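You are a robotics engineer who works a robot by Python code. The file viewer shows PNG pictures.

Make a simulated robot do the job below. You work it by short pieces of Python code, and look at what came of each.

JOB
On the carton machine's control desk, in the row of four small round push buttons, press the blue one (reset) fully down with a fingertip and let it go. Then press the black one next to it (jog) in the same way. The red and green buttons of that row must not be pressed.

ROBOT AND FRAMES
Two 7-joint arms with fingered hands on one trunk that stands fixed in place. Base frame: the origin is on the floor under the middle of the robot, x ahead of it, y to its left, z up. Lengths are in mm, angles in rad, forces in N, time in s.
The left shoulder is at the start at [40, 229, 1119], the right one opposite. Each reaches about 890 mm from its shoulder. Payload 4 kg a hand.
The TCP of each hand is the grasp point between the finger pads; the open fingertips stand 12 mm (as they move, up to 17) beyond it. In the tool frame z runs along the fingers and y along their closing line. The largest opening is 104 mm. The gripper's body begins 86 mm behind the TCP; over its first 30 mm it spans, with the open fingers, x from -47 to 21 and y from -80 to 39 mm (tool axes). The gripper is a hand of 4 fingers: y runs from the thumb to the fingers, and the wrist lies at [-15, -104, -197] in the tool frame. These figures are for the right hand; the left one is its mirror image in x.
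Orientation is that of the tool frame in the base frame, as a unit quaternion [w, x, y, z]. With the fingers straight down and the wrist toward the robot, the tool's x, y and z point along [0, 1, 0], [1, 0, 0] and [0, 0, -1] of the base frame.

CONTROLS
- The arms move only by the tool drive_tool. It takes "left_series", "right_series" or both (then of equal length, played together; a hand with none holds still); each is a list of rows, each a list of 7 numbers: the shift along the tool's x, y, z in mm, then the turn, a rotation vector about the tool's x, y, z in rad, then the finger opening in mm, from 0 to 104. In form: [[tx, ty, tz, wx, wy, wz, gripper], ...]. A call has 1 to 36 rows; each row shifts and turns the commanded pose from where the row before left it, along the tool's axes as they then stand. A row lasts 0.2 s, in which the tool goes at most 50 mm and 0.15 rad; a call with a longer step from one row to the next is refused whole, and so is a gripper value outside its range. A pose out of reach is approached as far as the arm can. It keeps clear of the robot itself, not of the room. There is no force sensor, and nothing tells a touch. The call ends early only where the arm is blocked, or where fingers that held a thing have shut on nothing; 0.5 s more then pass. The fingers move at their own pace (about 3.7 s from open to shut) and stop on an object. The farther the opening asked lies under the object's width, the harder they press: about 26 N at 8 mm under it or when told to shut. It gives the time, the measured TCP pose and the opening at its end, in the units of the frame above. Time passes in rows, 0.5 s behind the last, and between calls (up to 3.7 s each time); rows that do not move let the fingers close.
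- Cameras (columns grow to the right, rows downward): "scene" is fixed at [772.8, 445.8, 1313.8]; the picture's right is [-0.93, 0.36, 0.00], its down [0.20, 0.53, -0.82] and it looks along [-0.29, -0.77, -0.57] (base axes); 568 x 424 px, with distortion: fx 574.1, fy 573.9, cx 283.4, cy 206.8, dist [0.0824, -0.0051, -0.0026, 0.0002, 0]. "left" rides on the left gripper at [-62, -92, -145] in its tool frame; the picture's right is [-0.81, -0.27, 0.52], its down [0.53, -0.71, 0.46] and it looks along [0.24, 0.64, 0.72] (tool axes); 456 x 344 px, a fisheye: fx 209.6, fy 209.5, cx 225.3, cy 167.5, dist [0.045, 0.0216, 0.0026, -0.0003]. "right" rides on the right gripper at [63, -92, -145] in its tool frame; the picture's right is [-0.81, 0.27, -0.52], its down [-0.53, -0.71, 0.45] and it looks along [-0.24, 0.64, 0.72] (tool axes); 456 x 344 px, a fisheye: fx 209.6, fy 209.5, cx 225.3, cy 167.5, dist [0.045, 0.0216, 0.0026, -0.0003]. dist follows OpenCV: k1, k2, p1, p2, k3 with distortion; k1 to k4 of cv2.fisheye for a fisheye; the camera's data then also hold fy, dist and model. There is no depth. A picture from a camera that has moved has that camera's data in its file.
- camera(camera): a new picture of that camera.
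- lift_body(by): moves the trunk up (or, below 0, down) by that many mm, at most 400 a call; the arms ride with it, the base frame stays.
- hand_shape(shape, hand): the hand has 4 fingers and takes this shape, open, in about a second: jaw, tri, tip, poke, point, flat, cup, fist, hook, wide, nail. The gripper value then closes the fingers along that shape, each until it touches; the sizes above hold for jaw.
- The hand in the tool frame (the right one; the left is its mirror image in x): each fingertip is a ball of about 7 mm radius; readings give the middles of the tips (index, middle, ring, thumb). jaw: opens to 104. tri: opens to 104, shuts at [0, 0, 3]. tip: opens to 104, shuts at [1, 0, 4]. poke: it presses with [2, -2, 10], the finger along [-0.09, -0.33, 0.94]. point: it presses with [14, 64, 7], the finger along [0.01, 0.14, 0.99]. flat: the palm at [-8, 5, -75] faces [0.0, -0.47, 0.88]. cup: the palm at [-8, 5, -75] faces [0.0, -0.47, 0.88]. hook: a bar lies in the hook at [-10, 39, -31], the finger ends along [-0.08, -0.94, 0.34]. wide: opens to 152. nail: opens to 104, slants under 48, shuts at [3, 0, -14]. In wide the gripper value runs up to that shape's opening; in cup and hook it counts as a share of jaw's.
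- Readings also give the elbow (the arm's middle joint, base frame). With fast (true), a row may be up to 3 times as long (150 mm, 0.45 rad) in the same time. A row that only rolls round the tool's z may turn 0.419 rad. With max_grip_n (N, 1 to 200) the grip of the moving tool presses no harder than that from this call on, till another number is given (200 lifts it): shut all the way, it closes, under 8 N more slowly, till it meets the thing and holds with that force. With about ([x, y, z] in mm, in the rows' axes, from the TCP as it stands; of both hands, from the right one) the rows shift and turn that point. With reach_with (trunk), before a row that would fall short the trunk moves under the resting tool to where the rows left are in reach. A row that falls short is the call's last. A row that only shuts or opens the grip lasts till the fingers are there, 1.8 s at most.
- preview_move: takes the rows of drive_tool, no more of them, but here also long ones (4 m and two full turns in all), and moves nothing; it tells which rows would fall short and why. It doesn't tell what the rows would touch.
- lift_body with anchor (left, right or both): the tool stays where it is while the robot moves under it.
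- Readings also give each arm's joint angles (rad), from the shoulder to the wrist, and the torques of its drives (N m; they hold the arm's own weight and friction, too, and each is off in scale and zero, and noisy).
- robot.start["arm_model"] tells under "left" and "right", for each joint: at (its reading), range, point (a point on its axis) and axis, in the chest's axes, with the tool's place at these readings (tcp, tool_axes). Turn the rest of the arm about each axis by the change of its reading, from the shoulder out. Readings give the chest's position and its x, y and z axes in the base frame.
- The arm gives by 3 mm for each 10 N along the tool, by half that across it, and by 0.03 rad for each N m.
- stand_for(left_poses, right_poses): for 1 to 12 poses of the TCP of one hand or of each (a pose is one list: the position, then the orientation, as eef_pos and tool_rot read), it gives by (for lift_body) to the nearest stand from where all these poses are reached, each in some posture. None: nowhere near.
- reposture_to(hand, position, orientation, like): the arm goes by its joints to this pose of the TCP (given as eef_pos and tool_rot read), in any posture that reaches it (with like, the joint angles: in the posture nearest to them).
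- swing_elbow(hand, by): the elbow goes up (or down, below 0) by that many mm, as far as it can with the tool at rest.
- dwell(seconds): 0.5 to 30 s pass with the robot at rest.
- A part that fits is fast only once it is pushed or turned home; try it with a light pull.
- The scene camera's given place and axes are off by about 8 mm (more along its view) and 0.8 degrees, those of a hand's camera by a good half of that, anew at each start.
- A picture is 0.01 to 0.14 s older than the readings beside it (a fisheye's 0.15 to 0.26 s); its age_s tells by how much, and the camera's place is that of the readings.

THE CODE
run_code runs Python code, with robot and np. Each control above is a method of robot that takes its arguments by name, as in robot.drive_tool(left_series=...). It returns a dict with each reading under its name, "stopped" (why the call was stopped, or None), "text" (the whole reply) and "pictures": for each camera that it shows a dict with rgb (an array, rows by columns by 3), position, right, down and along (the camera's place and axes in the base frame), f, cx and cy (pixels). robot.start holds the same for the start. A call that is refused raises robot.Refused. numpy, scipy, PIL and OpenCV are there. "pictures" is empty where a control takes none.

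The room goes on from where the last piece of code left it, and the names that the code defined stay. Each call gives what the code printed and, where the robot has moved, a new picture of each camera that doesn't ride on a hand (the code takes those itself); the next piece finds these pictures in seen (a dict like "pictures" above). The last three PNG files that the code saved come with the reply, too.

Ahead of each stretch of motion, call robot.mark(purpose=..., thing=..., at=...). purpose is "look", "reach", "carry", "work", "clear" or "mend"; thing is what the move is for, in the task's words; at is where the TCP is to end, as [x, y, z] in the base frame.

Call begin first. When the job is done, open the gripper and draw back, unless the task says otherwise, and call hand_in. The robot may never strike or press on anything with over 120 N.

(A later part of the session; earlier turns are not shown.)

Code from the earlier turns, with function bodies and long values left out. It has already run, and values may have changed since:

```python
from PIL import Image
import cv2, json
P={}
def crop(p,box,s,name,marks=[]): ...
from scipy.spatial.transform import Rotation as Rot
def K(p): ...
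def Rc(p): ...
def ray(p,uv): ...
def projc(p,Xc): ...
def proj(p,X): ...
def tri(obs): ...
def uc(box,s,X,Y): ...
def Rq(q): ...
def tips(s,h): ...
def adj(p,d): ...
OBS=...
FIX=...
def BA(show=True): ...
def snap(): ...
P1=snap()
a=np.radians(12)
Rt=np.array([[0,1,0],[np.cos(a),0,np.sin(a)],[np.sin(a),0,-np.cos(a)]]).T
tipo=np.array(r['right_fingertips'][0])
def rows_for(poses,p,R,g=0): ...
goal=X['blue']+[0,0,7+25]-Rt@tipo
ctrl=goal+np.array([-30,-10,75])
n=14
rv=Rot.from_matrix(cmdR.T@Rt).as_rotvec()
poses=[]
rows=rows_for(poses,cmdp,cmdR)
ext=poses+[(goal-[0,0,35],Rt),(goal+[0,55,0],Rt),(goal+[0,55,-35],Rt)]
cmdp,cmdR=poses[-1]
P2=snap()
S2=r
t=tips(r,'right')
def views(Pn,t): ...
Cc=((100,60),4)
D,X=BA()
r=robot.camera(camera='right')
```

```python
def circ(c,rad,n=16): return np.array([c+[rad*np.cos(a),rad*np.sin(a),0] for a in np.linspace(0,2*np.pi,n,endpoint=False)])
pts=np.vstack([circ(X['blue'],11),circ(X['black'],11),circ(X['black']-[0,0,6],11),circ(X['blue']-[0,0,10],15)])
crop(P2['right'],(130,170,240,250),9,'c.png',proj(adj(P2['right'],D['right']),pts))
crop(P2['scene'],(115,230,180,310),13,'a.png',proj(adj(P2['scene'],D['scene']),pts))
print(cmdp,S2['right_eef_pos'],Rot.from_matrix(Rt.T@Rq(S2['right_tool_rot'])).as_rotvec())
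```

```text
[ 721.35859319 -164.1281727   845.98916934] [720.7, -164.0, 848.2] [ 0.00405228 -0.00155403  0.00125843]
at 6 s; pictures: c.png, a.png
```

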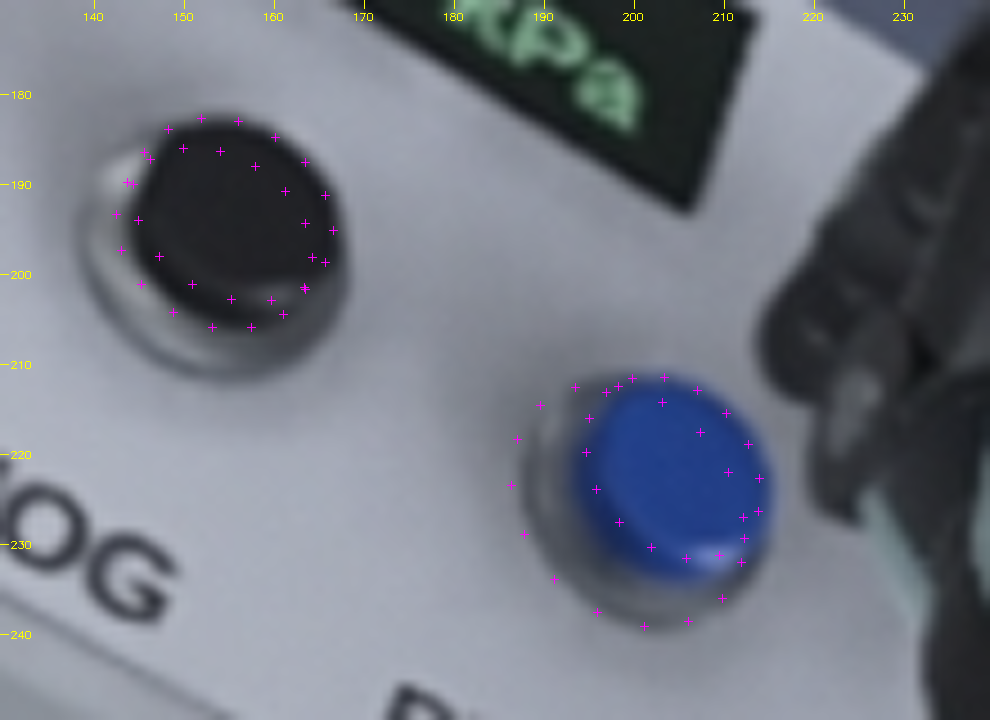

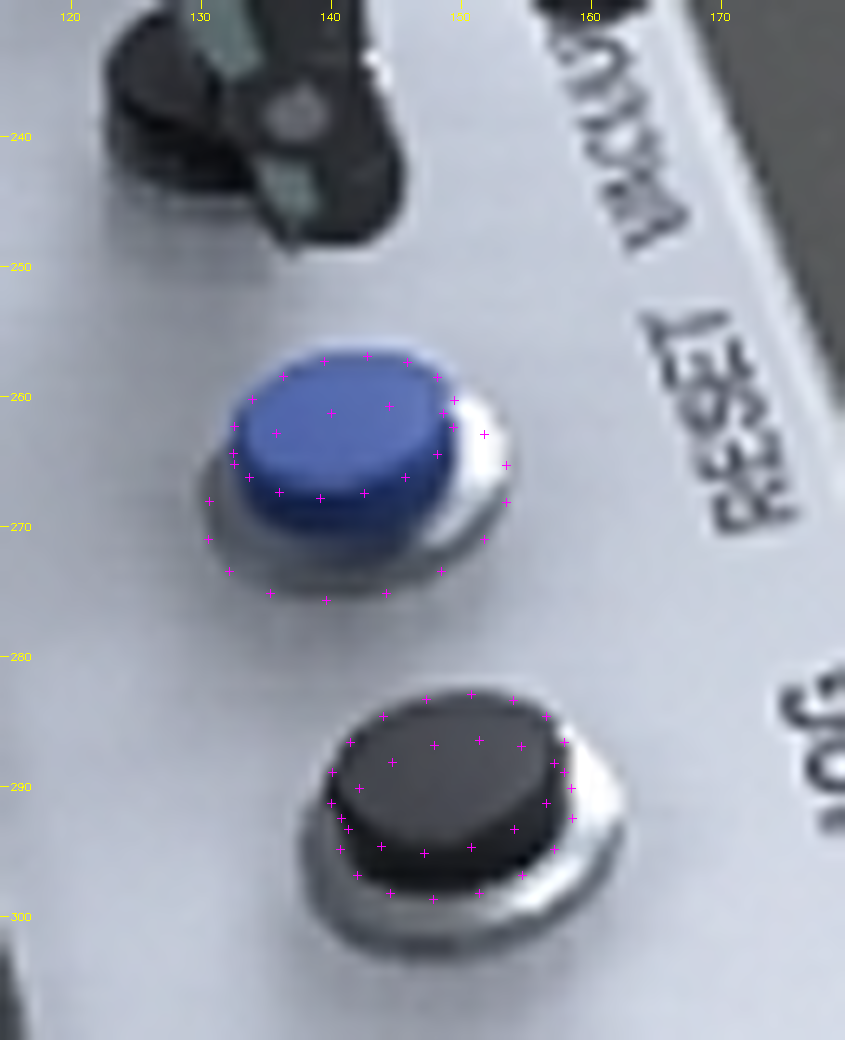

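```python
def shift_rows(ds): return [[*map(float,Rt.T@np.array(d,float)),0,0,0,0] for d in ds]
lat=X['blue'][:2]-t[0][:2]
dz=[-5,-8,-7,-5,-4,-3,-2,-1];w=[.35,.45,.2,0,0,0,0,0]
ds=[[lat[0]*a,lat[1]*a,z] for a,z in zip(w,dz)]
cmdp=cmdp+np.sum(ds,0)
robot.mark(purpose='work',thing='blue reset button',at=[float(v) for v in cmdp])
r=robot.drive_tool(right_series=shift_rows(ds))
def rep(r):
    print(r['stopped']);print('\n'.join(l for l in r['text'].split('\n') if not l.startswith('left')));print('cmd',cmdp,'tip',tips(r,'right')[0])
rep(r);S3=r;P3=snap();t=tips(r,'right')
pts=np.vstack([circ(X['blue'],11),t[:1]])
crop(P3['scene'],(110,225,180,310),12,'a.png',proj(adj(P3['scene'],D['scene']),pts))
crop(P3['right'],(130,140,290,260),7,'c.png',proj(adj(P3['right'],D['right']),pts))
crop(P3['left'],(285,55,375,130),11,'b.png')
```

```text
None
time: 7.5
right_eef_pos: [724.7, -166.3, 819.2]
right_tool_rot: [0.075, 0.703, 0.703, 0.077]
right_opening: 0.2
right_shape: poke
right_fingertips: [[2.6, 0.1, 2.8], [-8.7, -4.4, -46.4], [-24.9, -6.6, -55.8], [6.5, -2.9, -41.8]]
right_joint angles: [0.953, 0.463, -0.908, 1.403, 0.384, -1.107, 0.768]
right_joint torques: [13.66, 2.62, 5.07, 0.54, 0.4, -0.37, 0.03]
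right_elbow: [312.3, -362.4, 949.2]
right joints allow a turn about the tool's z of: [1.571, -1.396]
trunk travel left (down, up): [-324.0, 183.0]
chest position: [14.3, -0.2, 1117.5]
chest axes: [[0.9999, -0.0001, -0.0124], [0.0, 1.0, -0.0001], [0.0124, 0.0001, 0.9999]]
cmd [ 725.00002446 -166.04958844  810.98916934] tip [ 725.39530947 -163.69216698  816.49338741]
at 7 s; pictures: scene, a.png, c.png, b.png
```

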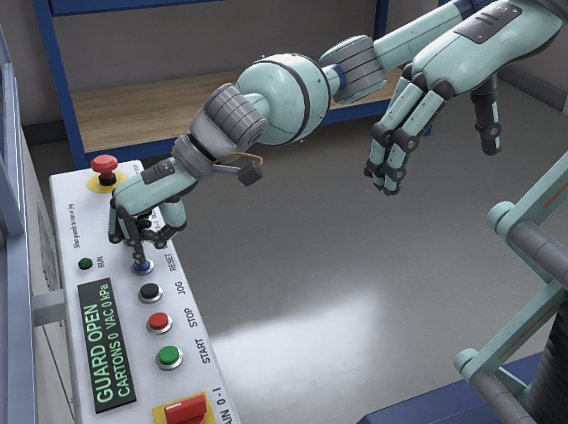

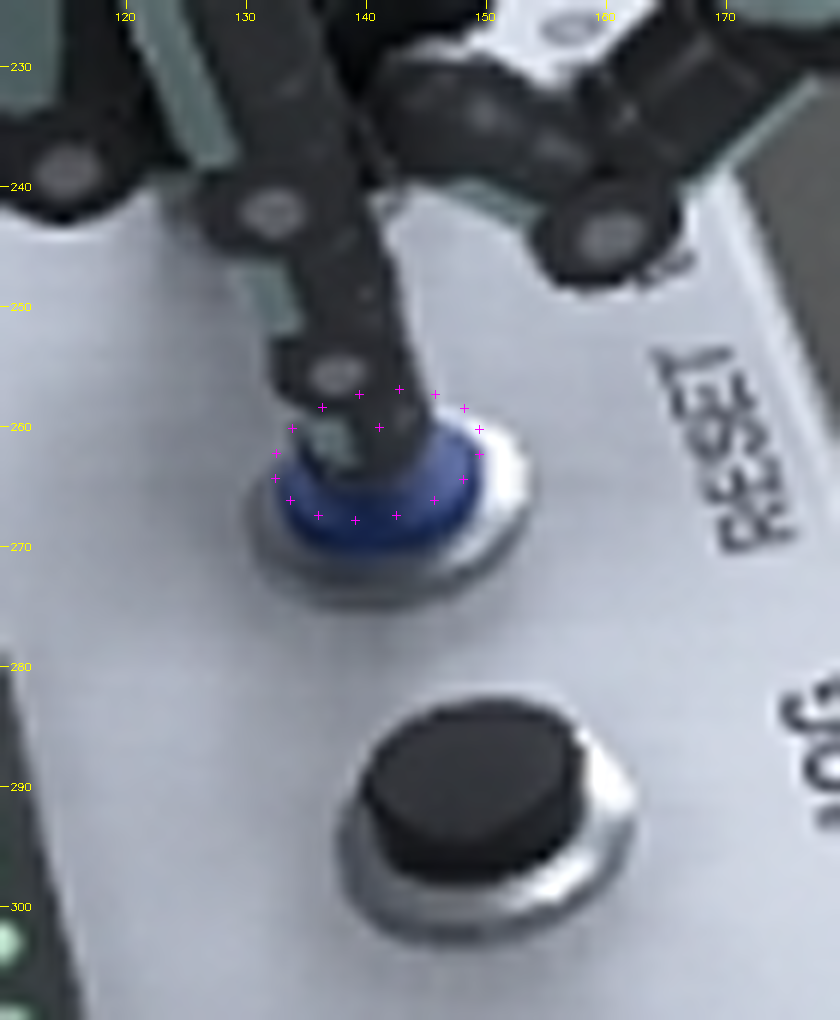

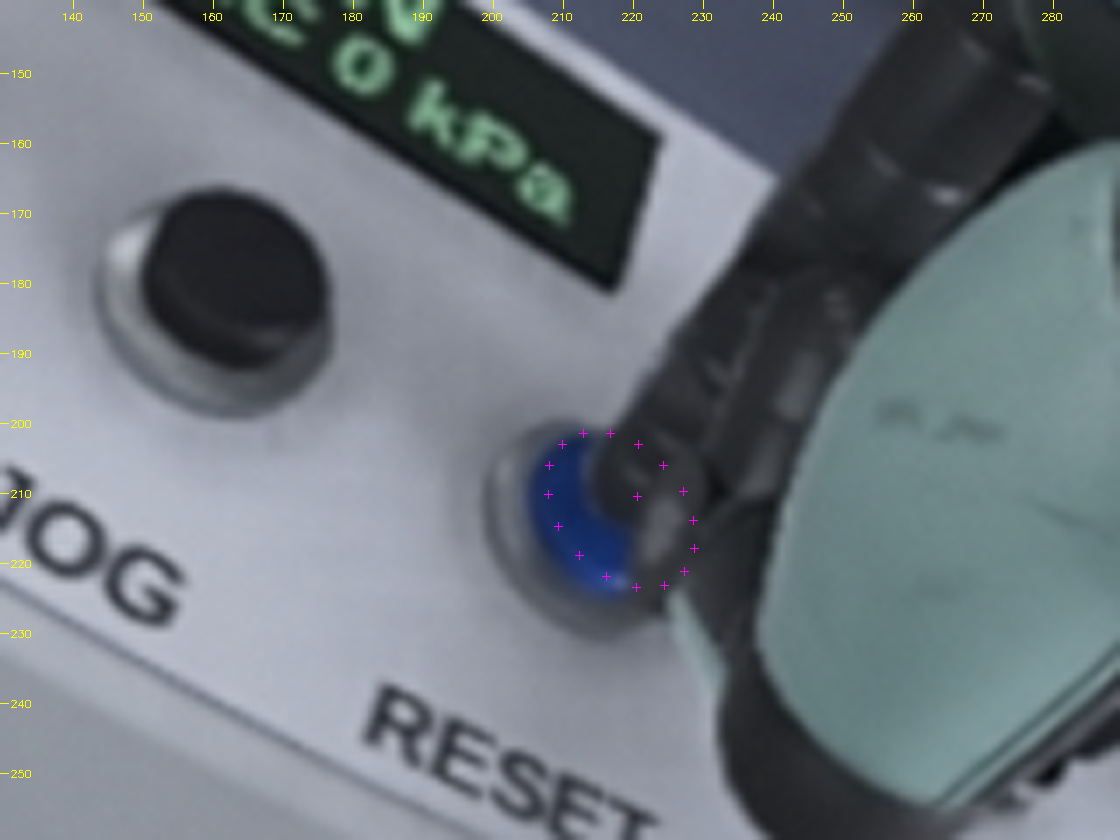

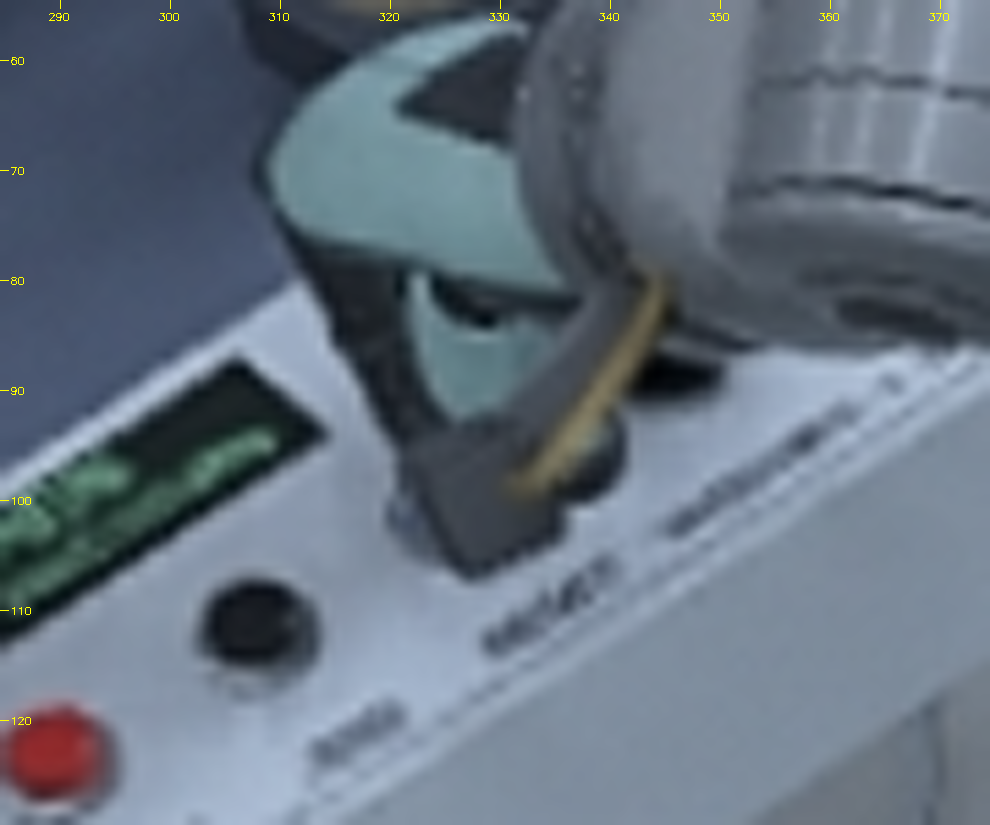

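```python
ds=[[0,0,-2],[0,0,-2]]
cmdp=cmdp+np.sum(ds,0)
robot.mark(purpose='work',thing='blue reset button',at=[float(v) for v in cmdp])
r=robot.drive_tool(right_series=shift_rows(ds))
rep(r);S4=r;P4=snap();t=tips(r,'right')
def strip(Ps,c,box,s,name):
    x0,y0,x1,y1=box
    Image.fromarray(np.hstack([cv2.resize((255*(p[c]['rgb'][y0:y1,x0:x1]/255.)**.7).astype(np.uint8),None,fx=s,fy=s,interpolation=cv2.INTER_CUBIC) for p in Ps])).save(name)
strip([P2,P3,P4],'scene',(125,245,160,280),12,'a.png')
strip([P3,P4],'right',(190,185,245,240),10,'c.png')
```

```text
None
time: 8.3
right_eef_pos: [726.1, -167.7, 819.2]
right_tool_rot: [0.078, 0.703, 0.703, 0.079]
right_opening: 0.2
right_shape: poke
right_fingertips: [[3.2, -1.7, 1.6], [-8.7, -4.4, -46.4], [-24.9, -6.6, -55.8], [6.0, -3.5, -41.1]]
right_joint angles: [0.949, 0.463, -0.908, 1.403, 0.38, -1.101, 0.771]
right_joint torques: [11.73, 1.71, 3.66, 0.08, 0.77, -0.75, 0.03]
right_elbow: [309.8, -361.5, 945.2]
right joints allow a turn about the tool's z of: [1.571, -1.396]
trunk travel left (down, up): [-324.0, 183.0]
chest position: [14.1, -0.1, 1117.5]
chest axes: [[0.9999, 0.0, -0.0122], [0.0, 1.0, -0.0002], [0.0122, 0.0002, 0.9999]]
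cmd [ 725.00002446 -166.04958844  806.98916934] tip [ 724.79429514 -164.49748857  817.26892379]
at 8 s; pictures: scene, a.png, c.png
```

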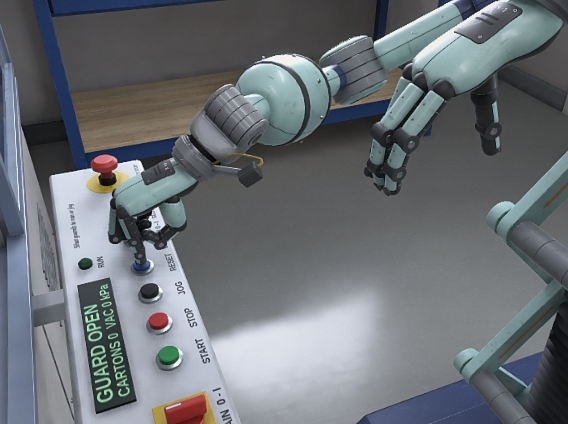

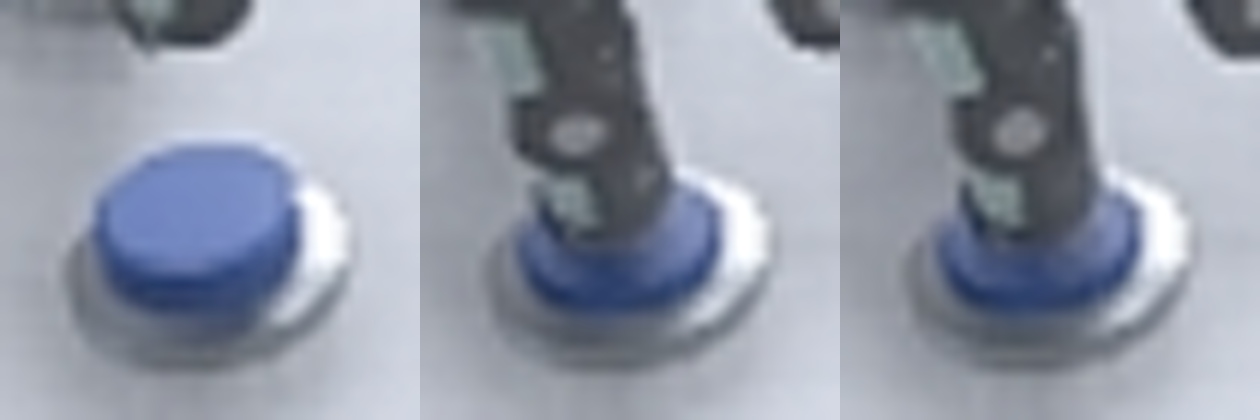

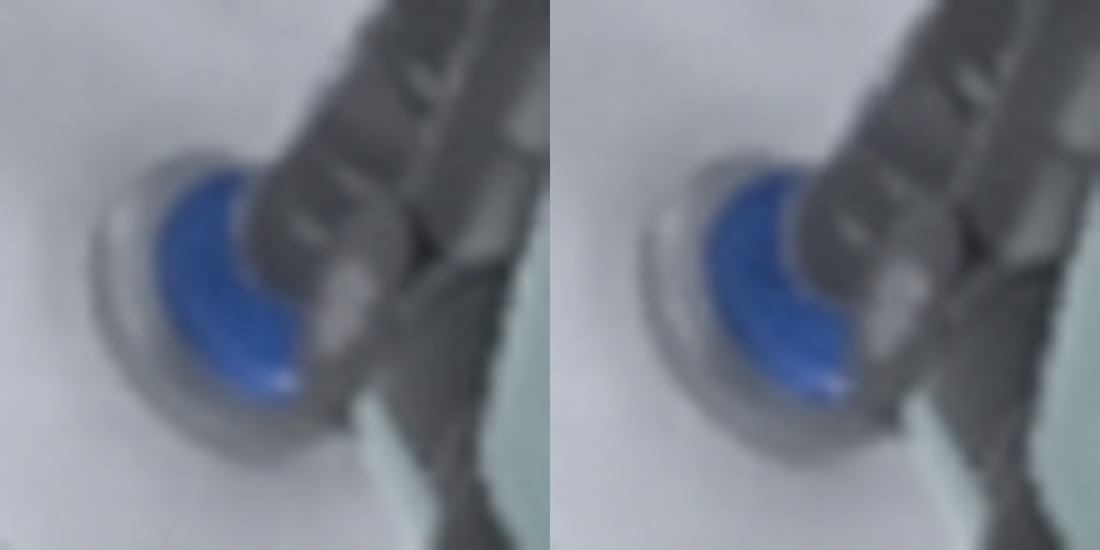

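```python
ds=[[0,0,6],[0,0,12],[0,0,12]]
cmdp=cmdp+np.sum(ds,0)
robot.mark(purpose='clear',thing='blue reset button',at=[float(v) for v in cmdp])
r=robot.drive_tool(right_series=shift_rows(ds));rep(r)
if r['stopped'] is None and tips(r,'right')[0][2]>828:
    lat=X['black'][:2]-X['blue'][:2]
    ds=[[lat[0]*a,lat[1]*a,z] for a,z in zip([.1,.25,.3,.25,.1],[4,3,0,-2,-3])]
    cmdp=cmdp+np.sum(ds,0)
    robot.mark(purpose='reach',thing='black jog button',at=[float(v) for v in cmdp])
    r=robot.drive_tool(right_series=shift_rows(ds));rep(r)
S5=r;P5=snap();t=tips(r,'right')
pts=np.vstack([circ(X['blue'],11),circ(X['black'],11),t[:1]])
crop(P5['scene'],(110,225,190,320),11,'a.png',proj(adj(P5['scene'],D['scene']),pts))
crop(P5['right'],(130,140,290,280),7,'c.png',proj(adj(P5['right'],D['right']),pts))
```

```text
None
time: 9.3
right_eef_pos: [724.8, -167.0, 838.7]
right_tool_rot: [0.074, 0.703, 0.704, 0.073]
right_opening: 0.2
right_shape: poke
right_fingertips: [[2.8, 0.9, 3.1], [-8.7, -4.4, -46.4], [-24.9, -6.6, -55.8], [5.9, -3.0, -41.5]]
right_joint angles: [0.979, 0.464, -0.895, 1.426, 0.41, -1.157, 0.752]
right_joint torques: [20.54, 2.11, 7.99, 2.93, -0.38, 0.43, 0.19]
right_elbow: [315.5, -362.4, 955.1]
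right joints allow a turn about the tool's z of: [1.571, -1.396]
trunk travel left (down, up): [-324.0, 183.0]
chest position: [15.6, -1.0, 1118.4]
chest axes: [[0.9999, 0.0, -0.0135], [0.0, 1.0, -0.0001], [0.0135, 0.0001, 0.9999]]
cmd [ 725.00002446 -166.04958844  836.98916934] tip [ 726.31780678 -164.20251142  835.84862836]
None
time: 10.7
right_eef_pos: [724.0, -111.2, 840.9]
right_tool_rot: [0.073, 0.703, 0.703, 0.072]
right_opening: 0.2
right_shape: poke
right_fingertips: [[2.8, 0.9, 3.1], [-8.7, -4.4, -46.4], [-24.9, -6.6, -55.8], [5.9, -3.0, -41.5]]
right_joint angles: [1.009, 0.356, -0.939, 1.391, 0.346, -1.208, 0.819]
right_joint torques: [20.15, 1.2, 8.03, 3.36, -0.4, 0.58, 0.18]
right_elbow: [331.0, -329.5, 958.2]
right joints allow a turn about the tool's z of: [1.396, -1.571]
trunk travel left (down, up): [-324.0, 183.0]
chest position: [15.9, -1.2, 1118.9]
chest axes: [[0.9999, 0.0, -0.0137], [0.0, 1.0, 0.0001], [0.0137, -0.0001, 0.9999]]
cmd [ 725.19932974 -111.18189262  838.98916934] tip [ 725.51413701 -108.40423543  838.04498869]
at 11 s; pictures: scene, a.png, c.png
```

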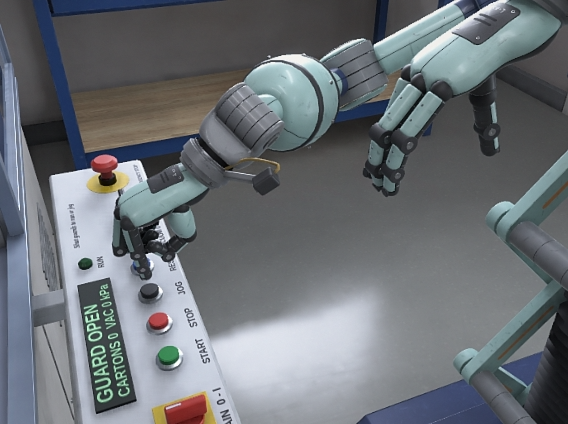

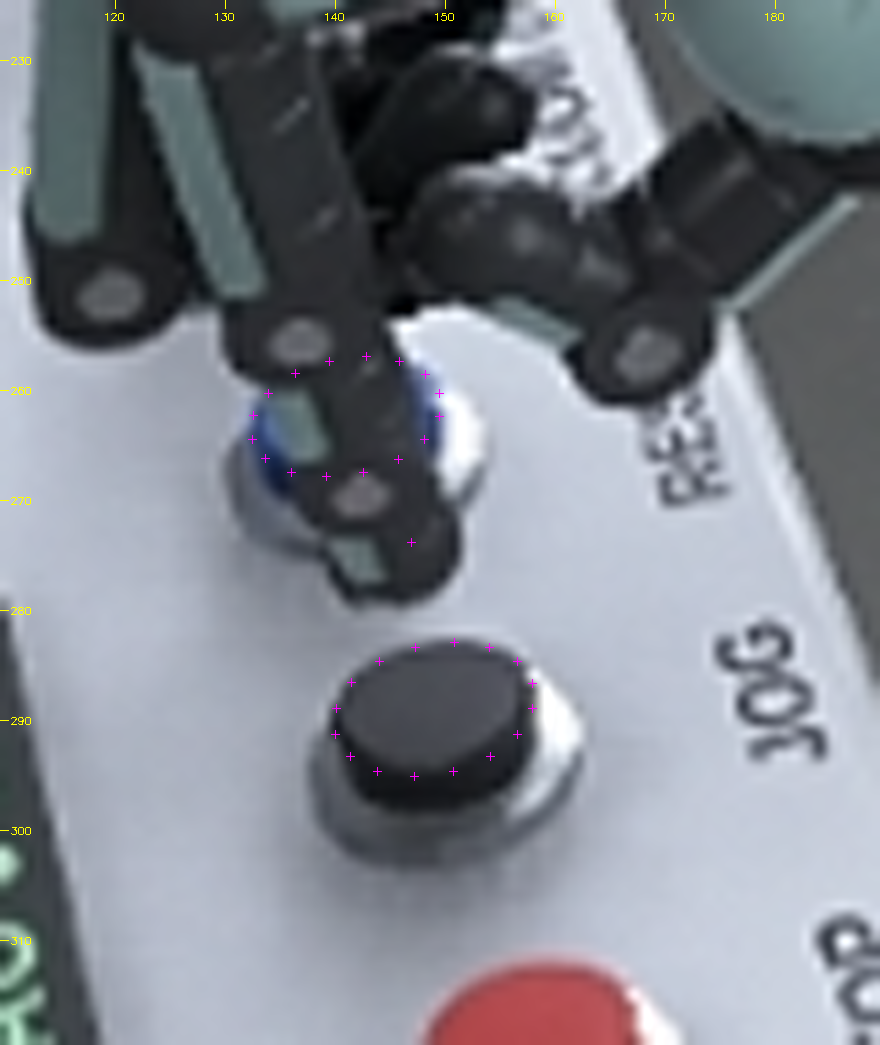

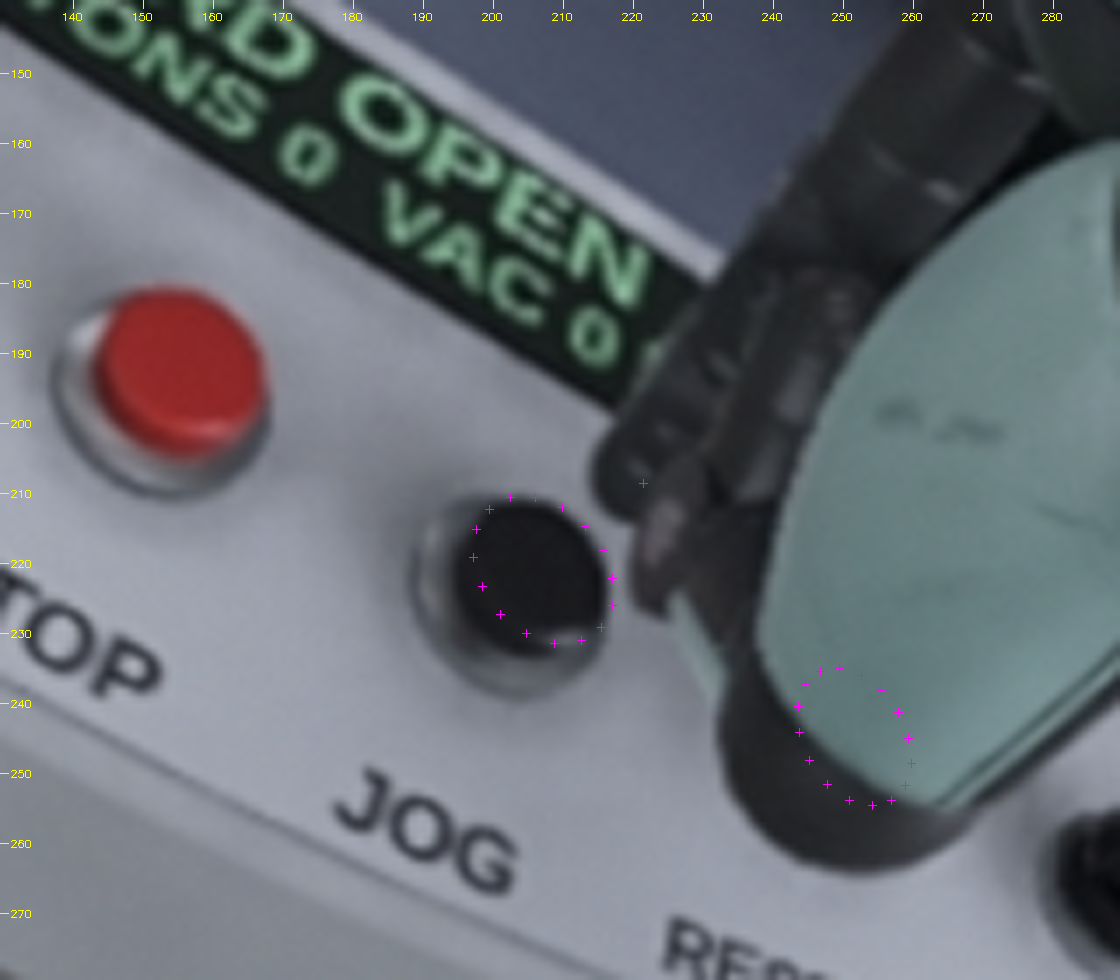

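```python
ds=[[0,0,z] for z in [-4,-7,-6,-5,-4,-3,-2,-1]]
cmdp=cmdp+np.sum(ds,0)
robot.mark(purpose='work',thing='black jog button',at=[float(v) for v in cmdp])
r=robot.drive_tool(right_series=shift_rows(ds));rep(r)
S6=r;P6=snap()
strip([P2,P6],'scene',(132,272,167,307),14,'a.png')
strip([P4,P6],'right',(190,185,245,240),10,'c.png')
```

```text
None
time: 12.5
right_eef_pos: [725.6, -112.0, 819.1]
right_tool_rot: [0.076, 0.703, 0.703, 0.08]
right_opening: 0.2
right_shape: poke
right_fingertips: [[2.6, 0.0, 2.7], [-8.7, -4.4, -46.4], [-24.9, -6.6, -55.8], [5.9, -3.0, -41.5]]
right_joint angles: [0.972, 0.349, -0.941, 1.358, 0.309, -1.145, 0.829]
right_joint torques: [10.06, 1.43, 2.87, -0.49, 0.83, -0.75, 0.1]
right_elbow: [324.0, -322.5, 944.2]
right joints allow a turn about the tool's z of: [1.396, -1.396]
trunk travel left (down, up): [-324.0, 183.0]
chest position: [13.9, 0.2, 1118.5]
chest axes: [[0.9999, 0.0, -0.0116], [0.0, 1.0, 0.0], [0.0116, 0.0, 0.9999]]
cmd [ 725.19932974 -111.18189262  806.98916934] tip [ 726.1902342  -109.38486579  816.48032509]
at 13 s; pictures: scene, a.png, c.png
```

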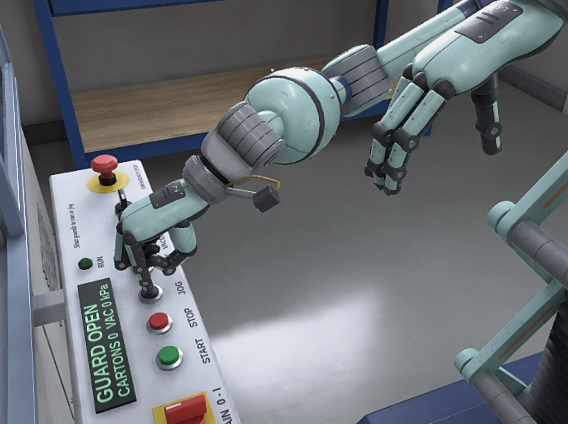

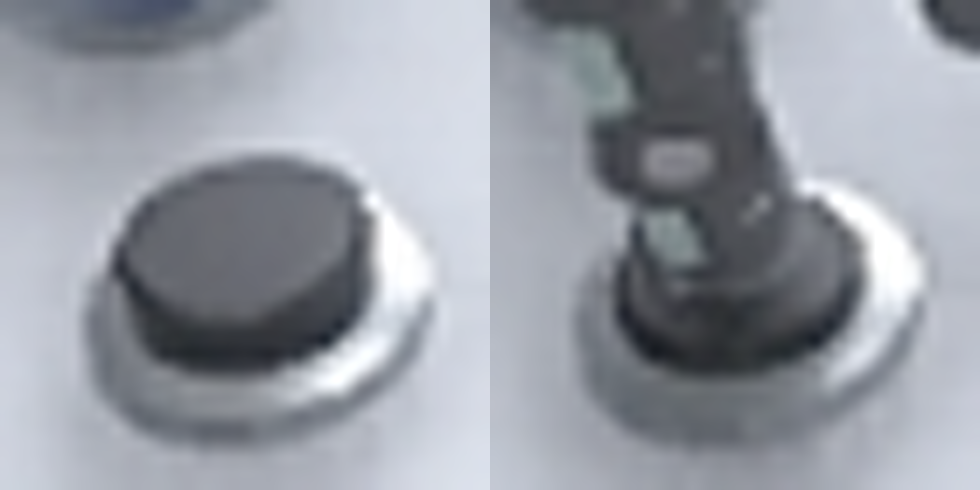

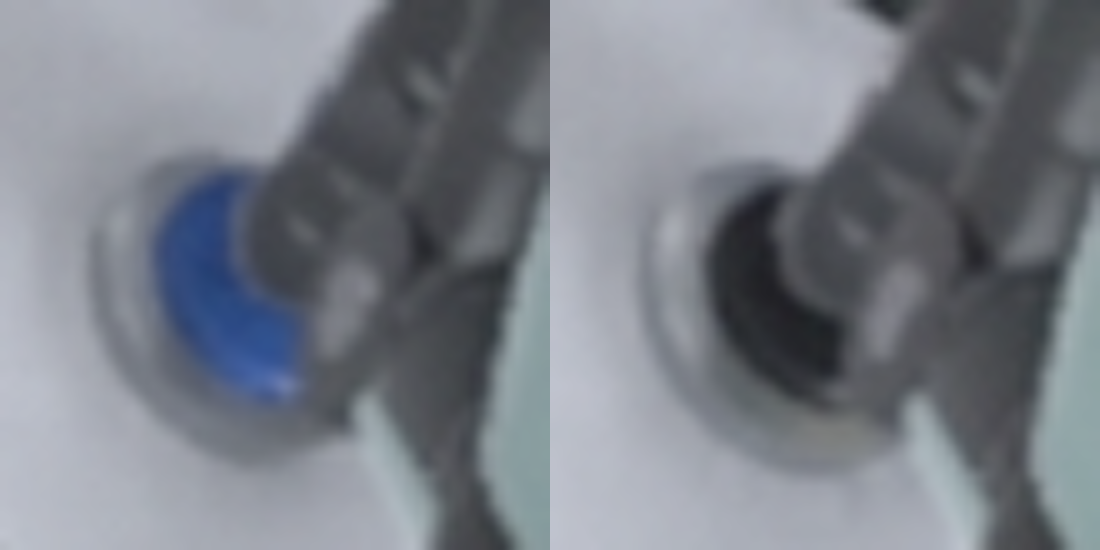

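```python
ds=[[0,0,6],[0,0,14],[0,0,20],[-8,-4,24],[-20,-10,22],[-30,-15,17],[-34,-17,12],[-30,-15,8],[-20,-10,4],[-8,-4,1]]
cmdp=cmdp+np.sum(ds,0)
robot.mark(purpose='clear',thing='black jog button',at=[float(v) for v in cmdp])
r=robot.drive_tool(right_series=shift_rows(ds));rep(r)
if r['stopped'] is None:
    r=robot.hand_shape(shape='jaw',hand='right');print(r['right_opening'],r['right_eef_pos'])
P7=snap()
strip([P,P7],'scene',(60,145,230,424),3,'a.png')
strip([P,P7],'scene',(110,185,190,310),7,'b.png')
```

```text
None
time: 15.0
right_eef_pos: [573.0, -186.7, 933.3]
right_tool_rot: [0.073, 0.703, 0.704, 0.073]
right_opening: 0.2
right_shape: poke
right_fingertips: [[2.1, 0.8, 3.3], [-8.7, -4.4, -46.4], [-24.9, -6.6, -55.8], [5.9, -3.0, -41.5]]
right_joint angles: [0.92, 0.738, -0.785, 2.121, 0.536, -1.583, 0.925]
right_joint torques: [16.14, 3.89, 7.66, 1.1, -0.55, 0.4, 0.2]
right_elbow: [265.5, -444.4, 972.2]
right joints allow a turn about the tool's z of: [0.698, -3.84]
trunk travel left (down, up): [-324.0, 183.0]
chest position: [15.1, -0.4, 1117.9]
chest axes: [[0.9999, 0.0001, -0.0136], [-0.0001, 1.0, 0.0], [0.0136, 0.0, 0.9999]]
cmd [ 575.19932974 -186.18189262  934.98916934] tip [ 574.4575667  -184.59839547  930.23426065]
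93.0 [573.4, -186.3, 933.4]
at 16 s; pictures: scene, a.png, b.png
```

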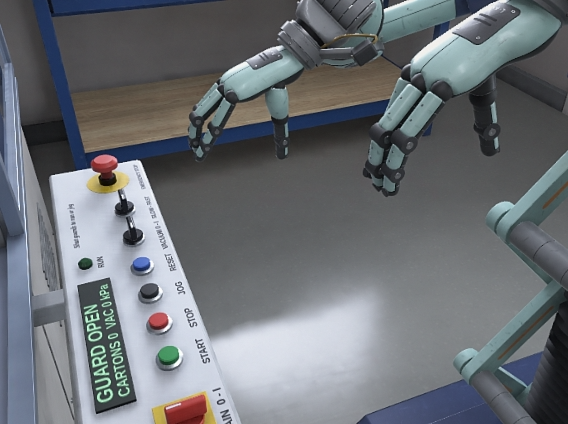

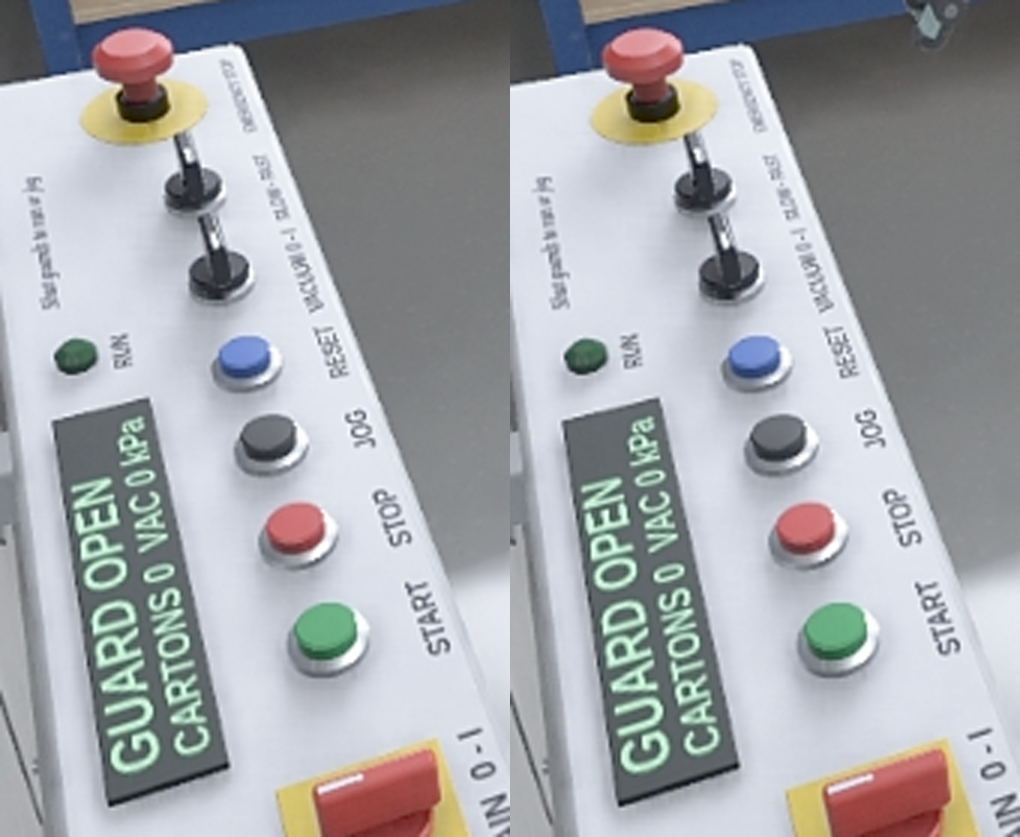

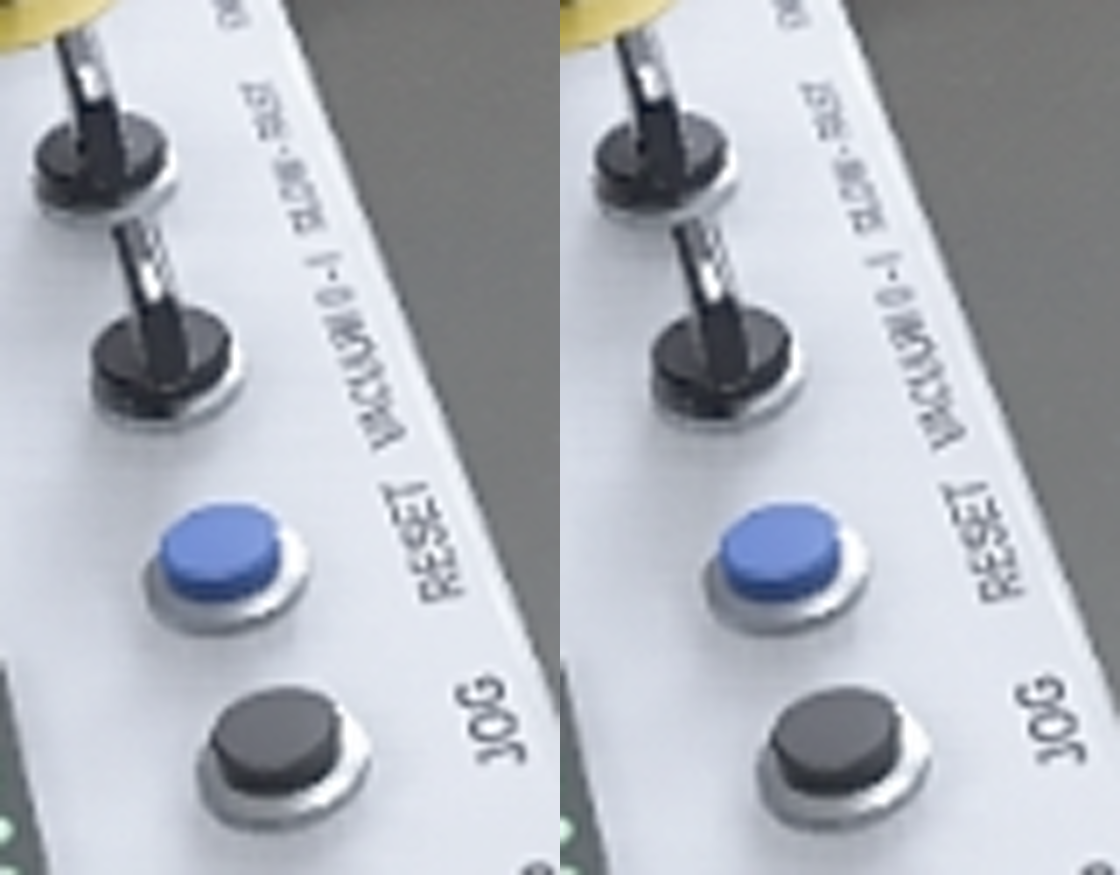

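Request:
hand_in()

```text
Handed in.
```

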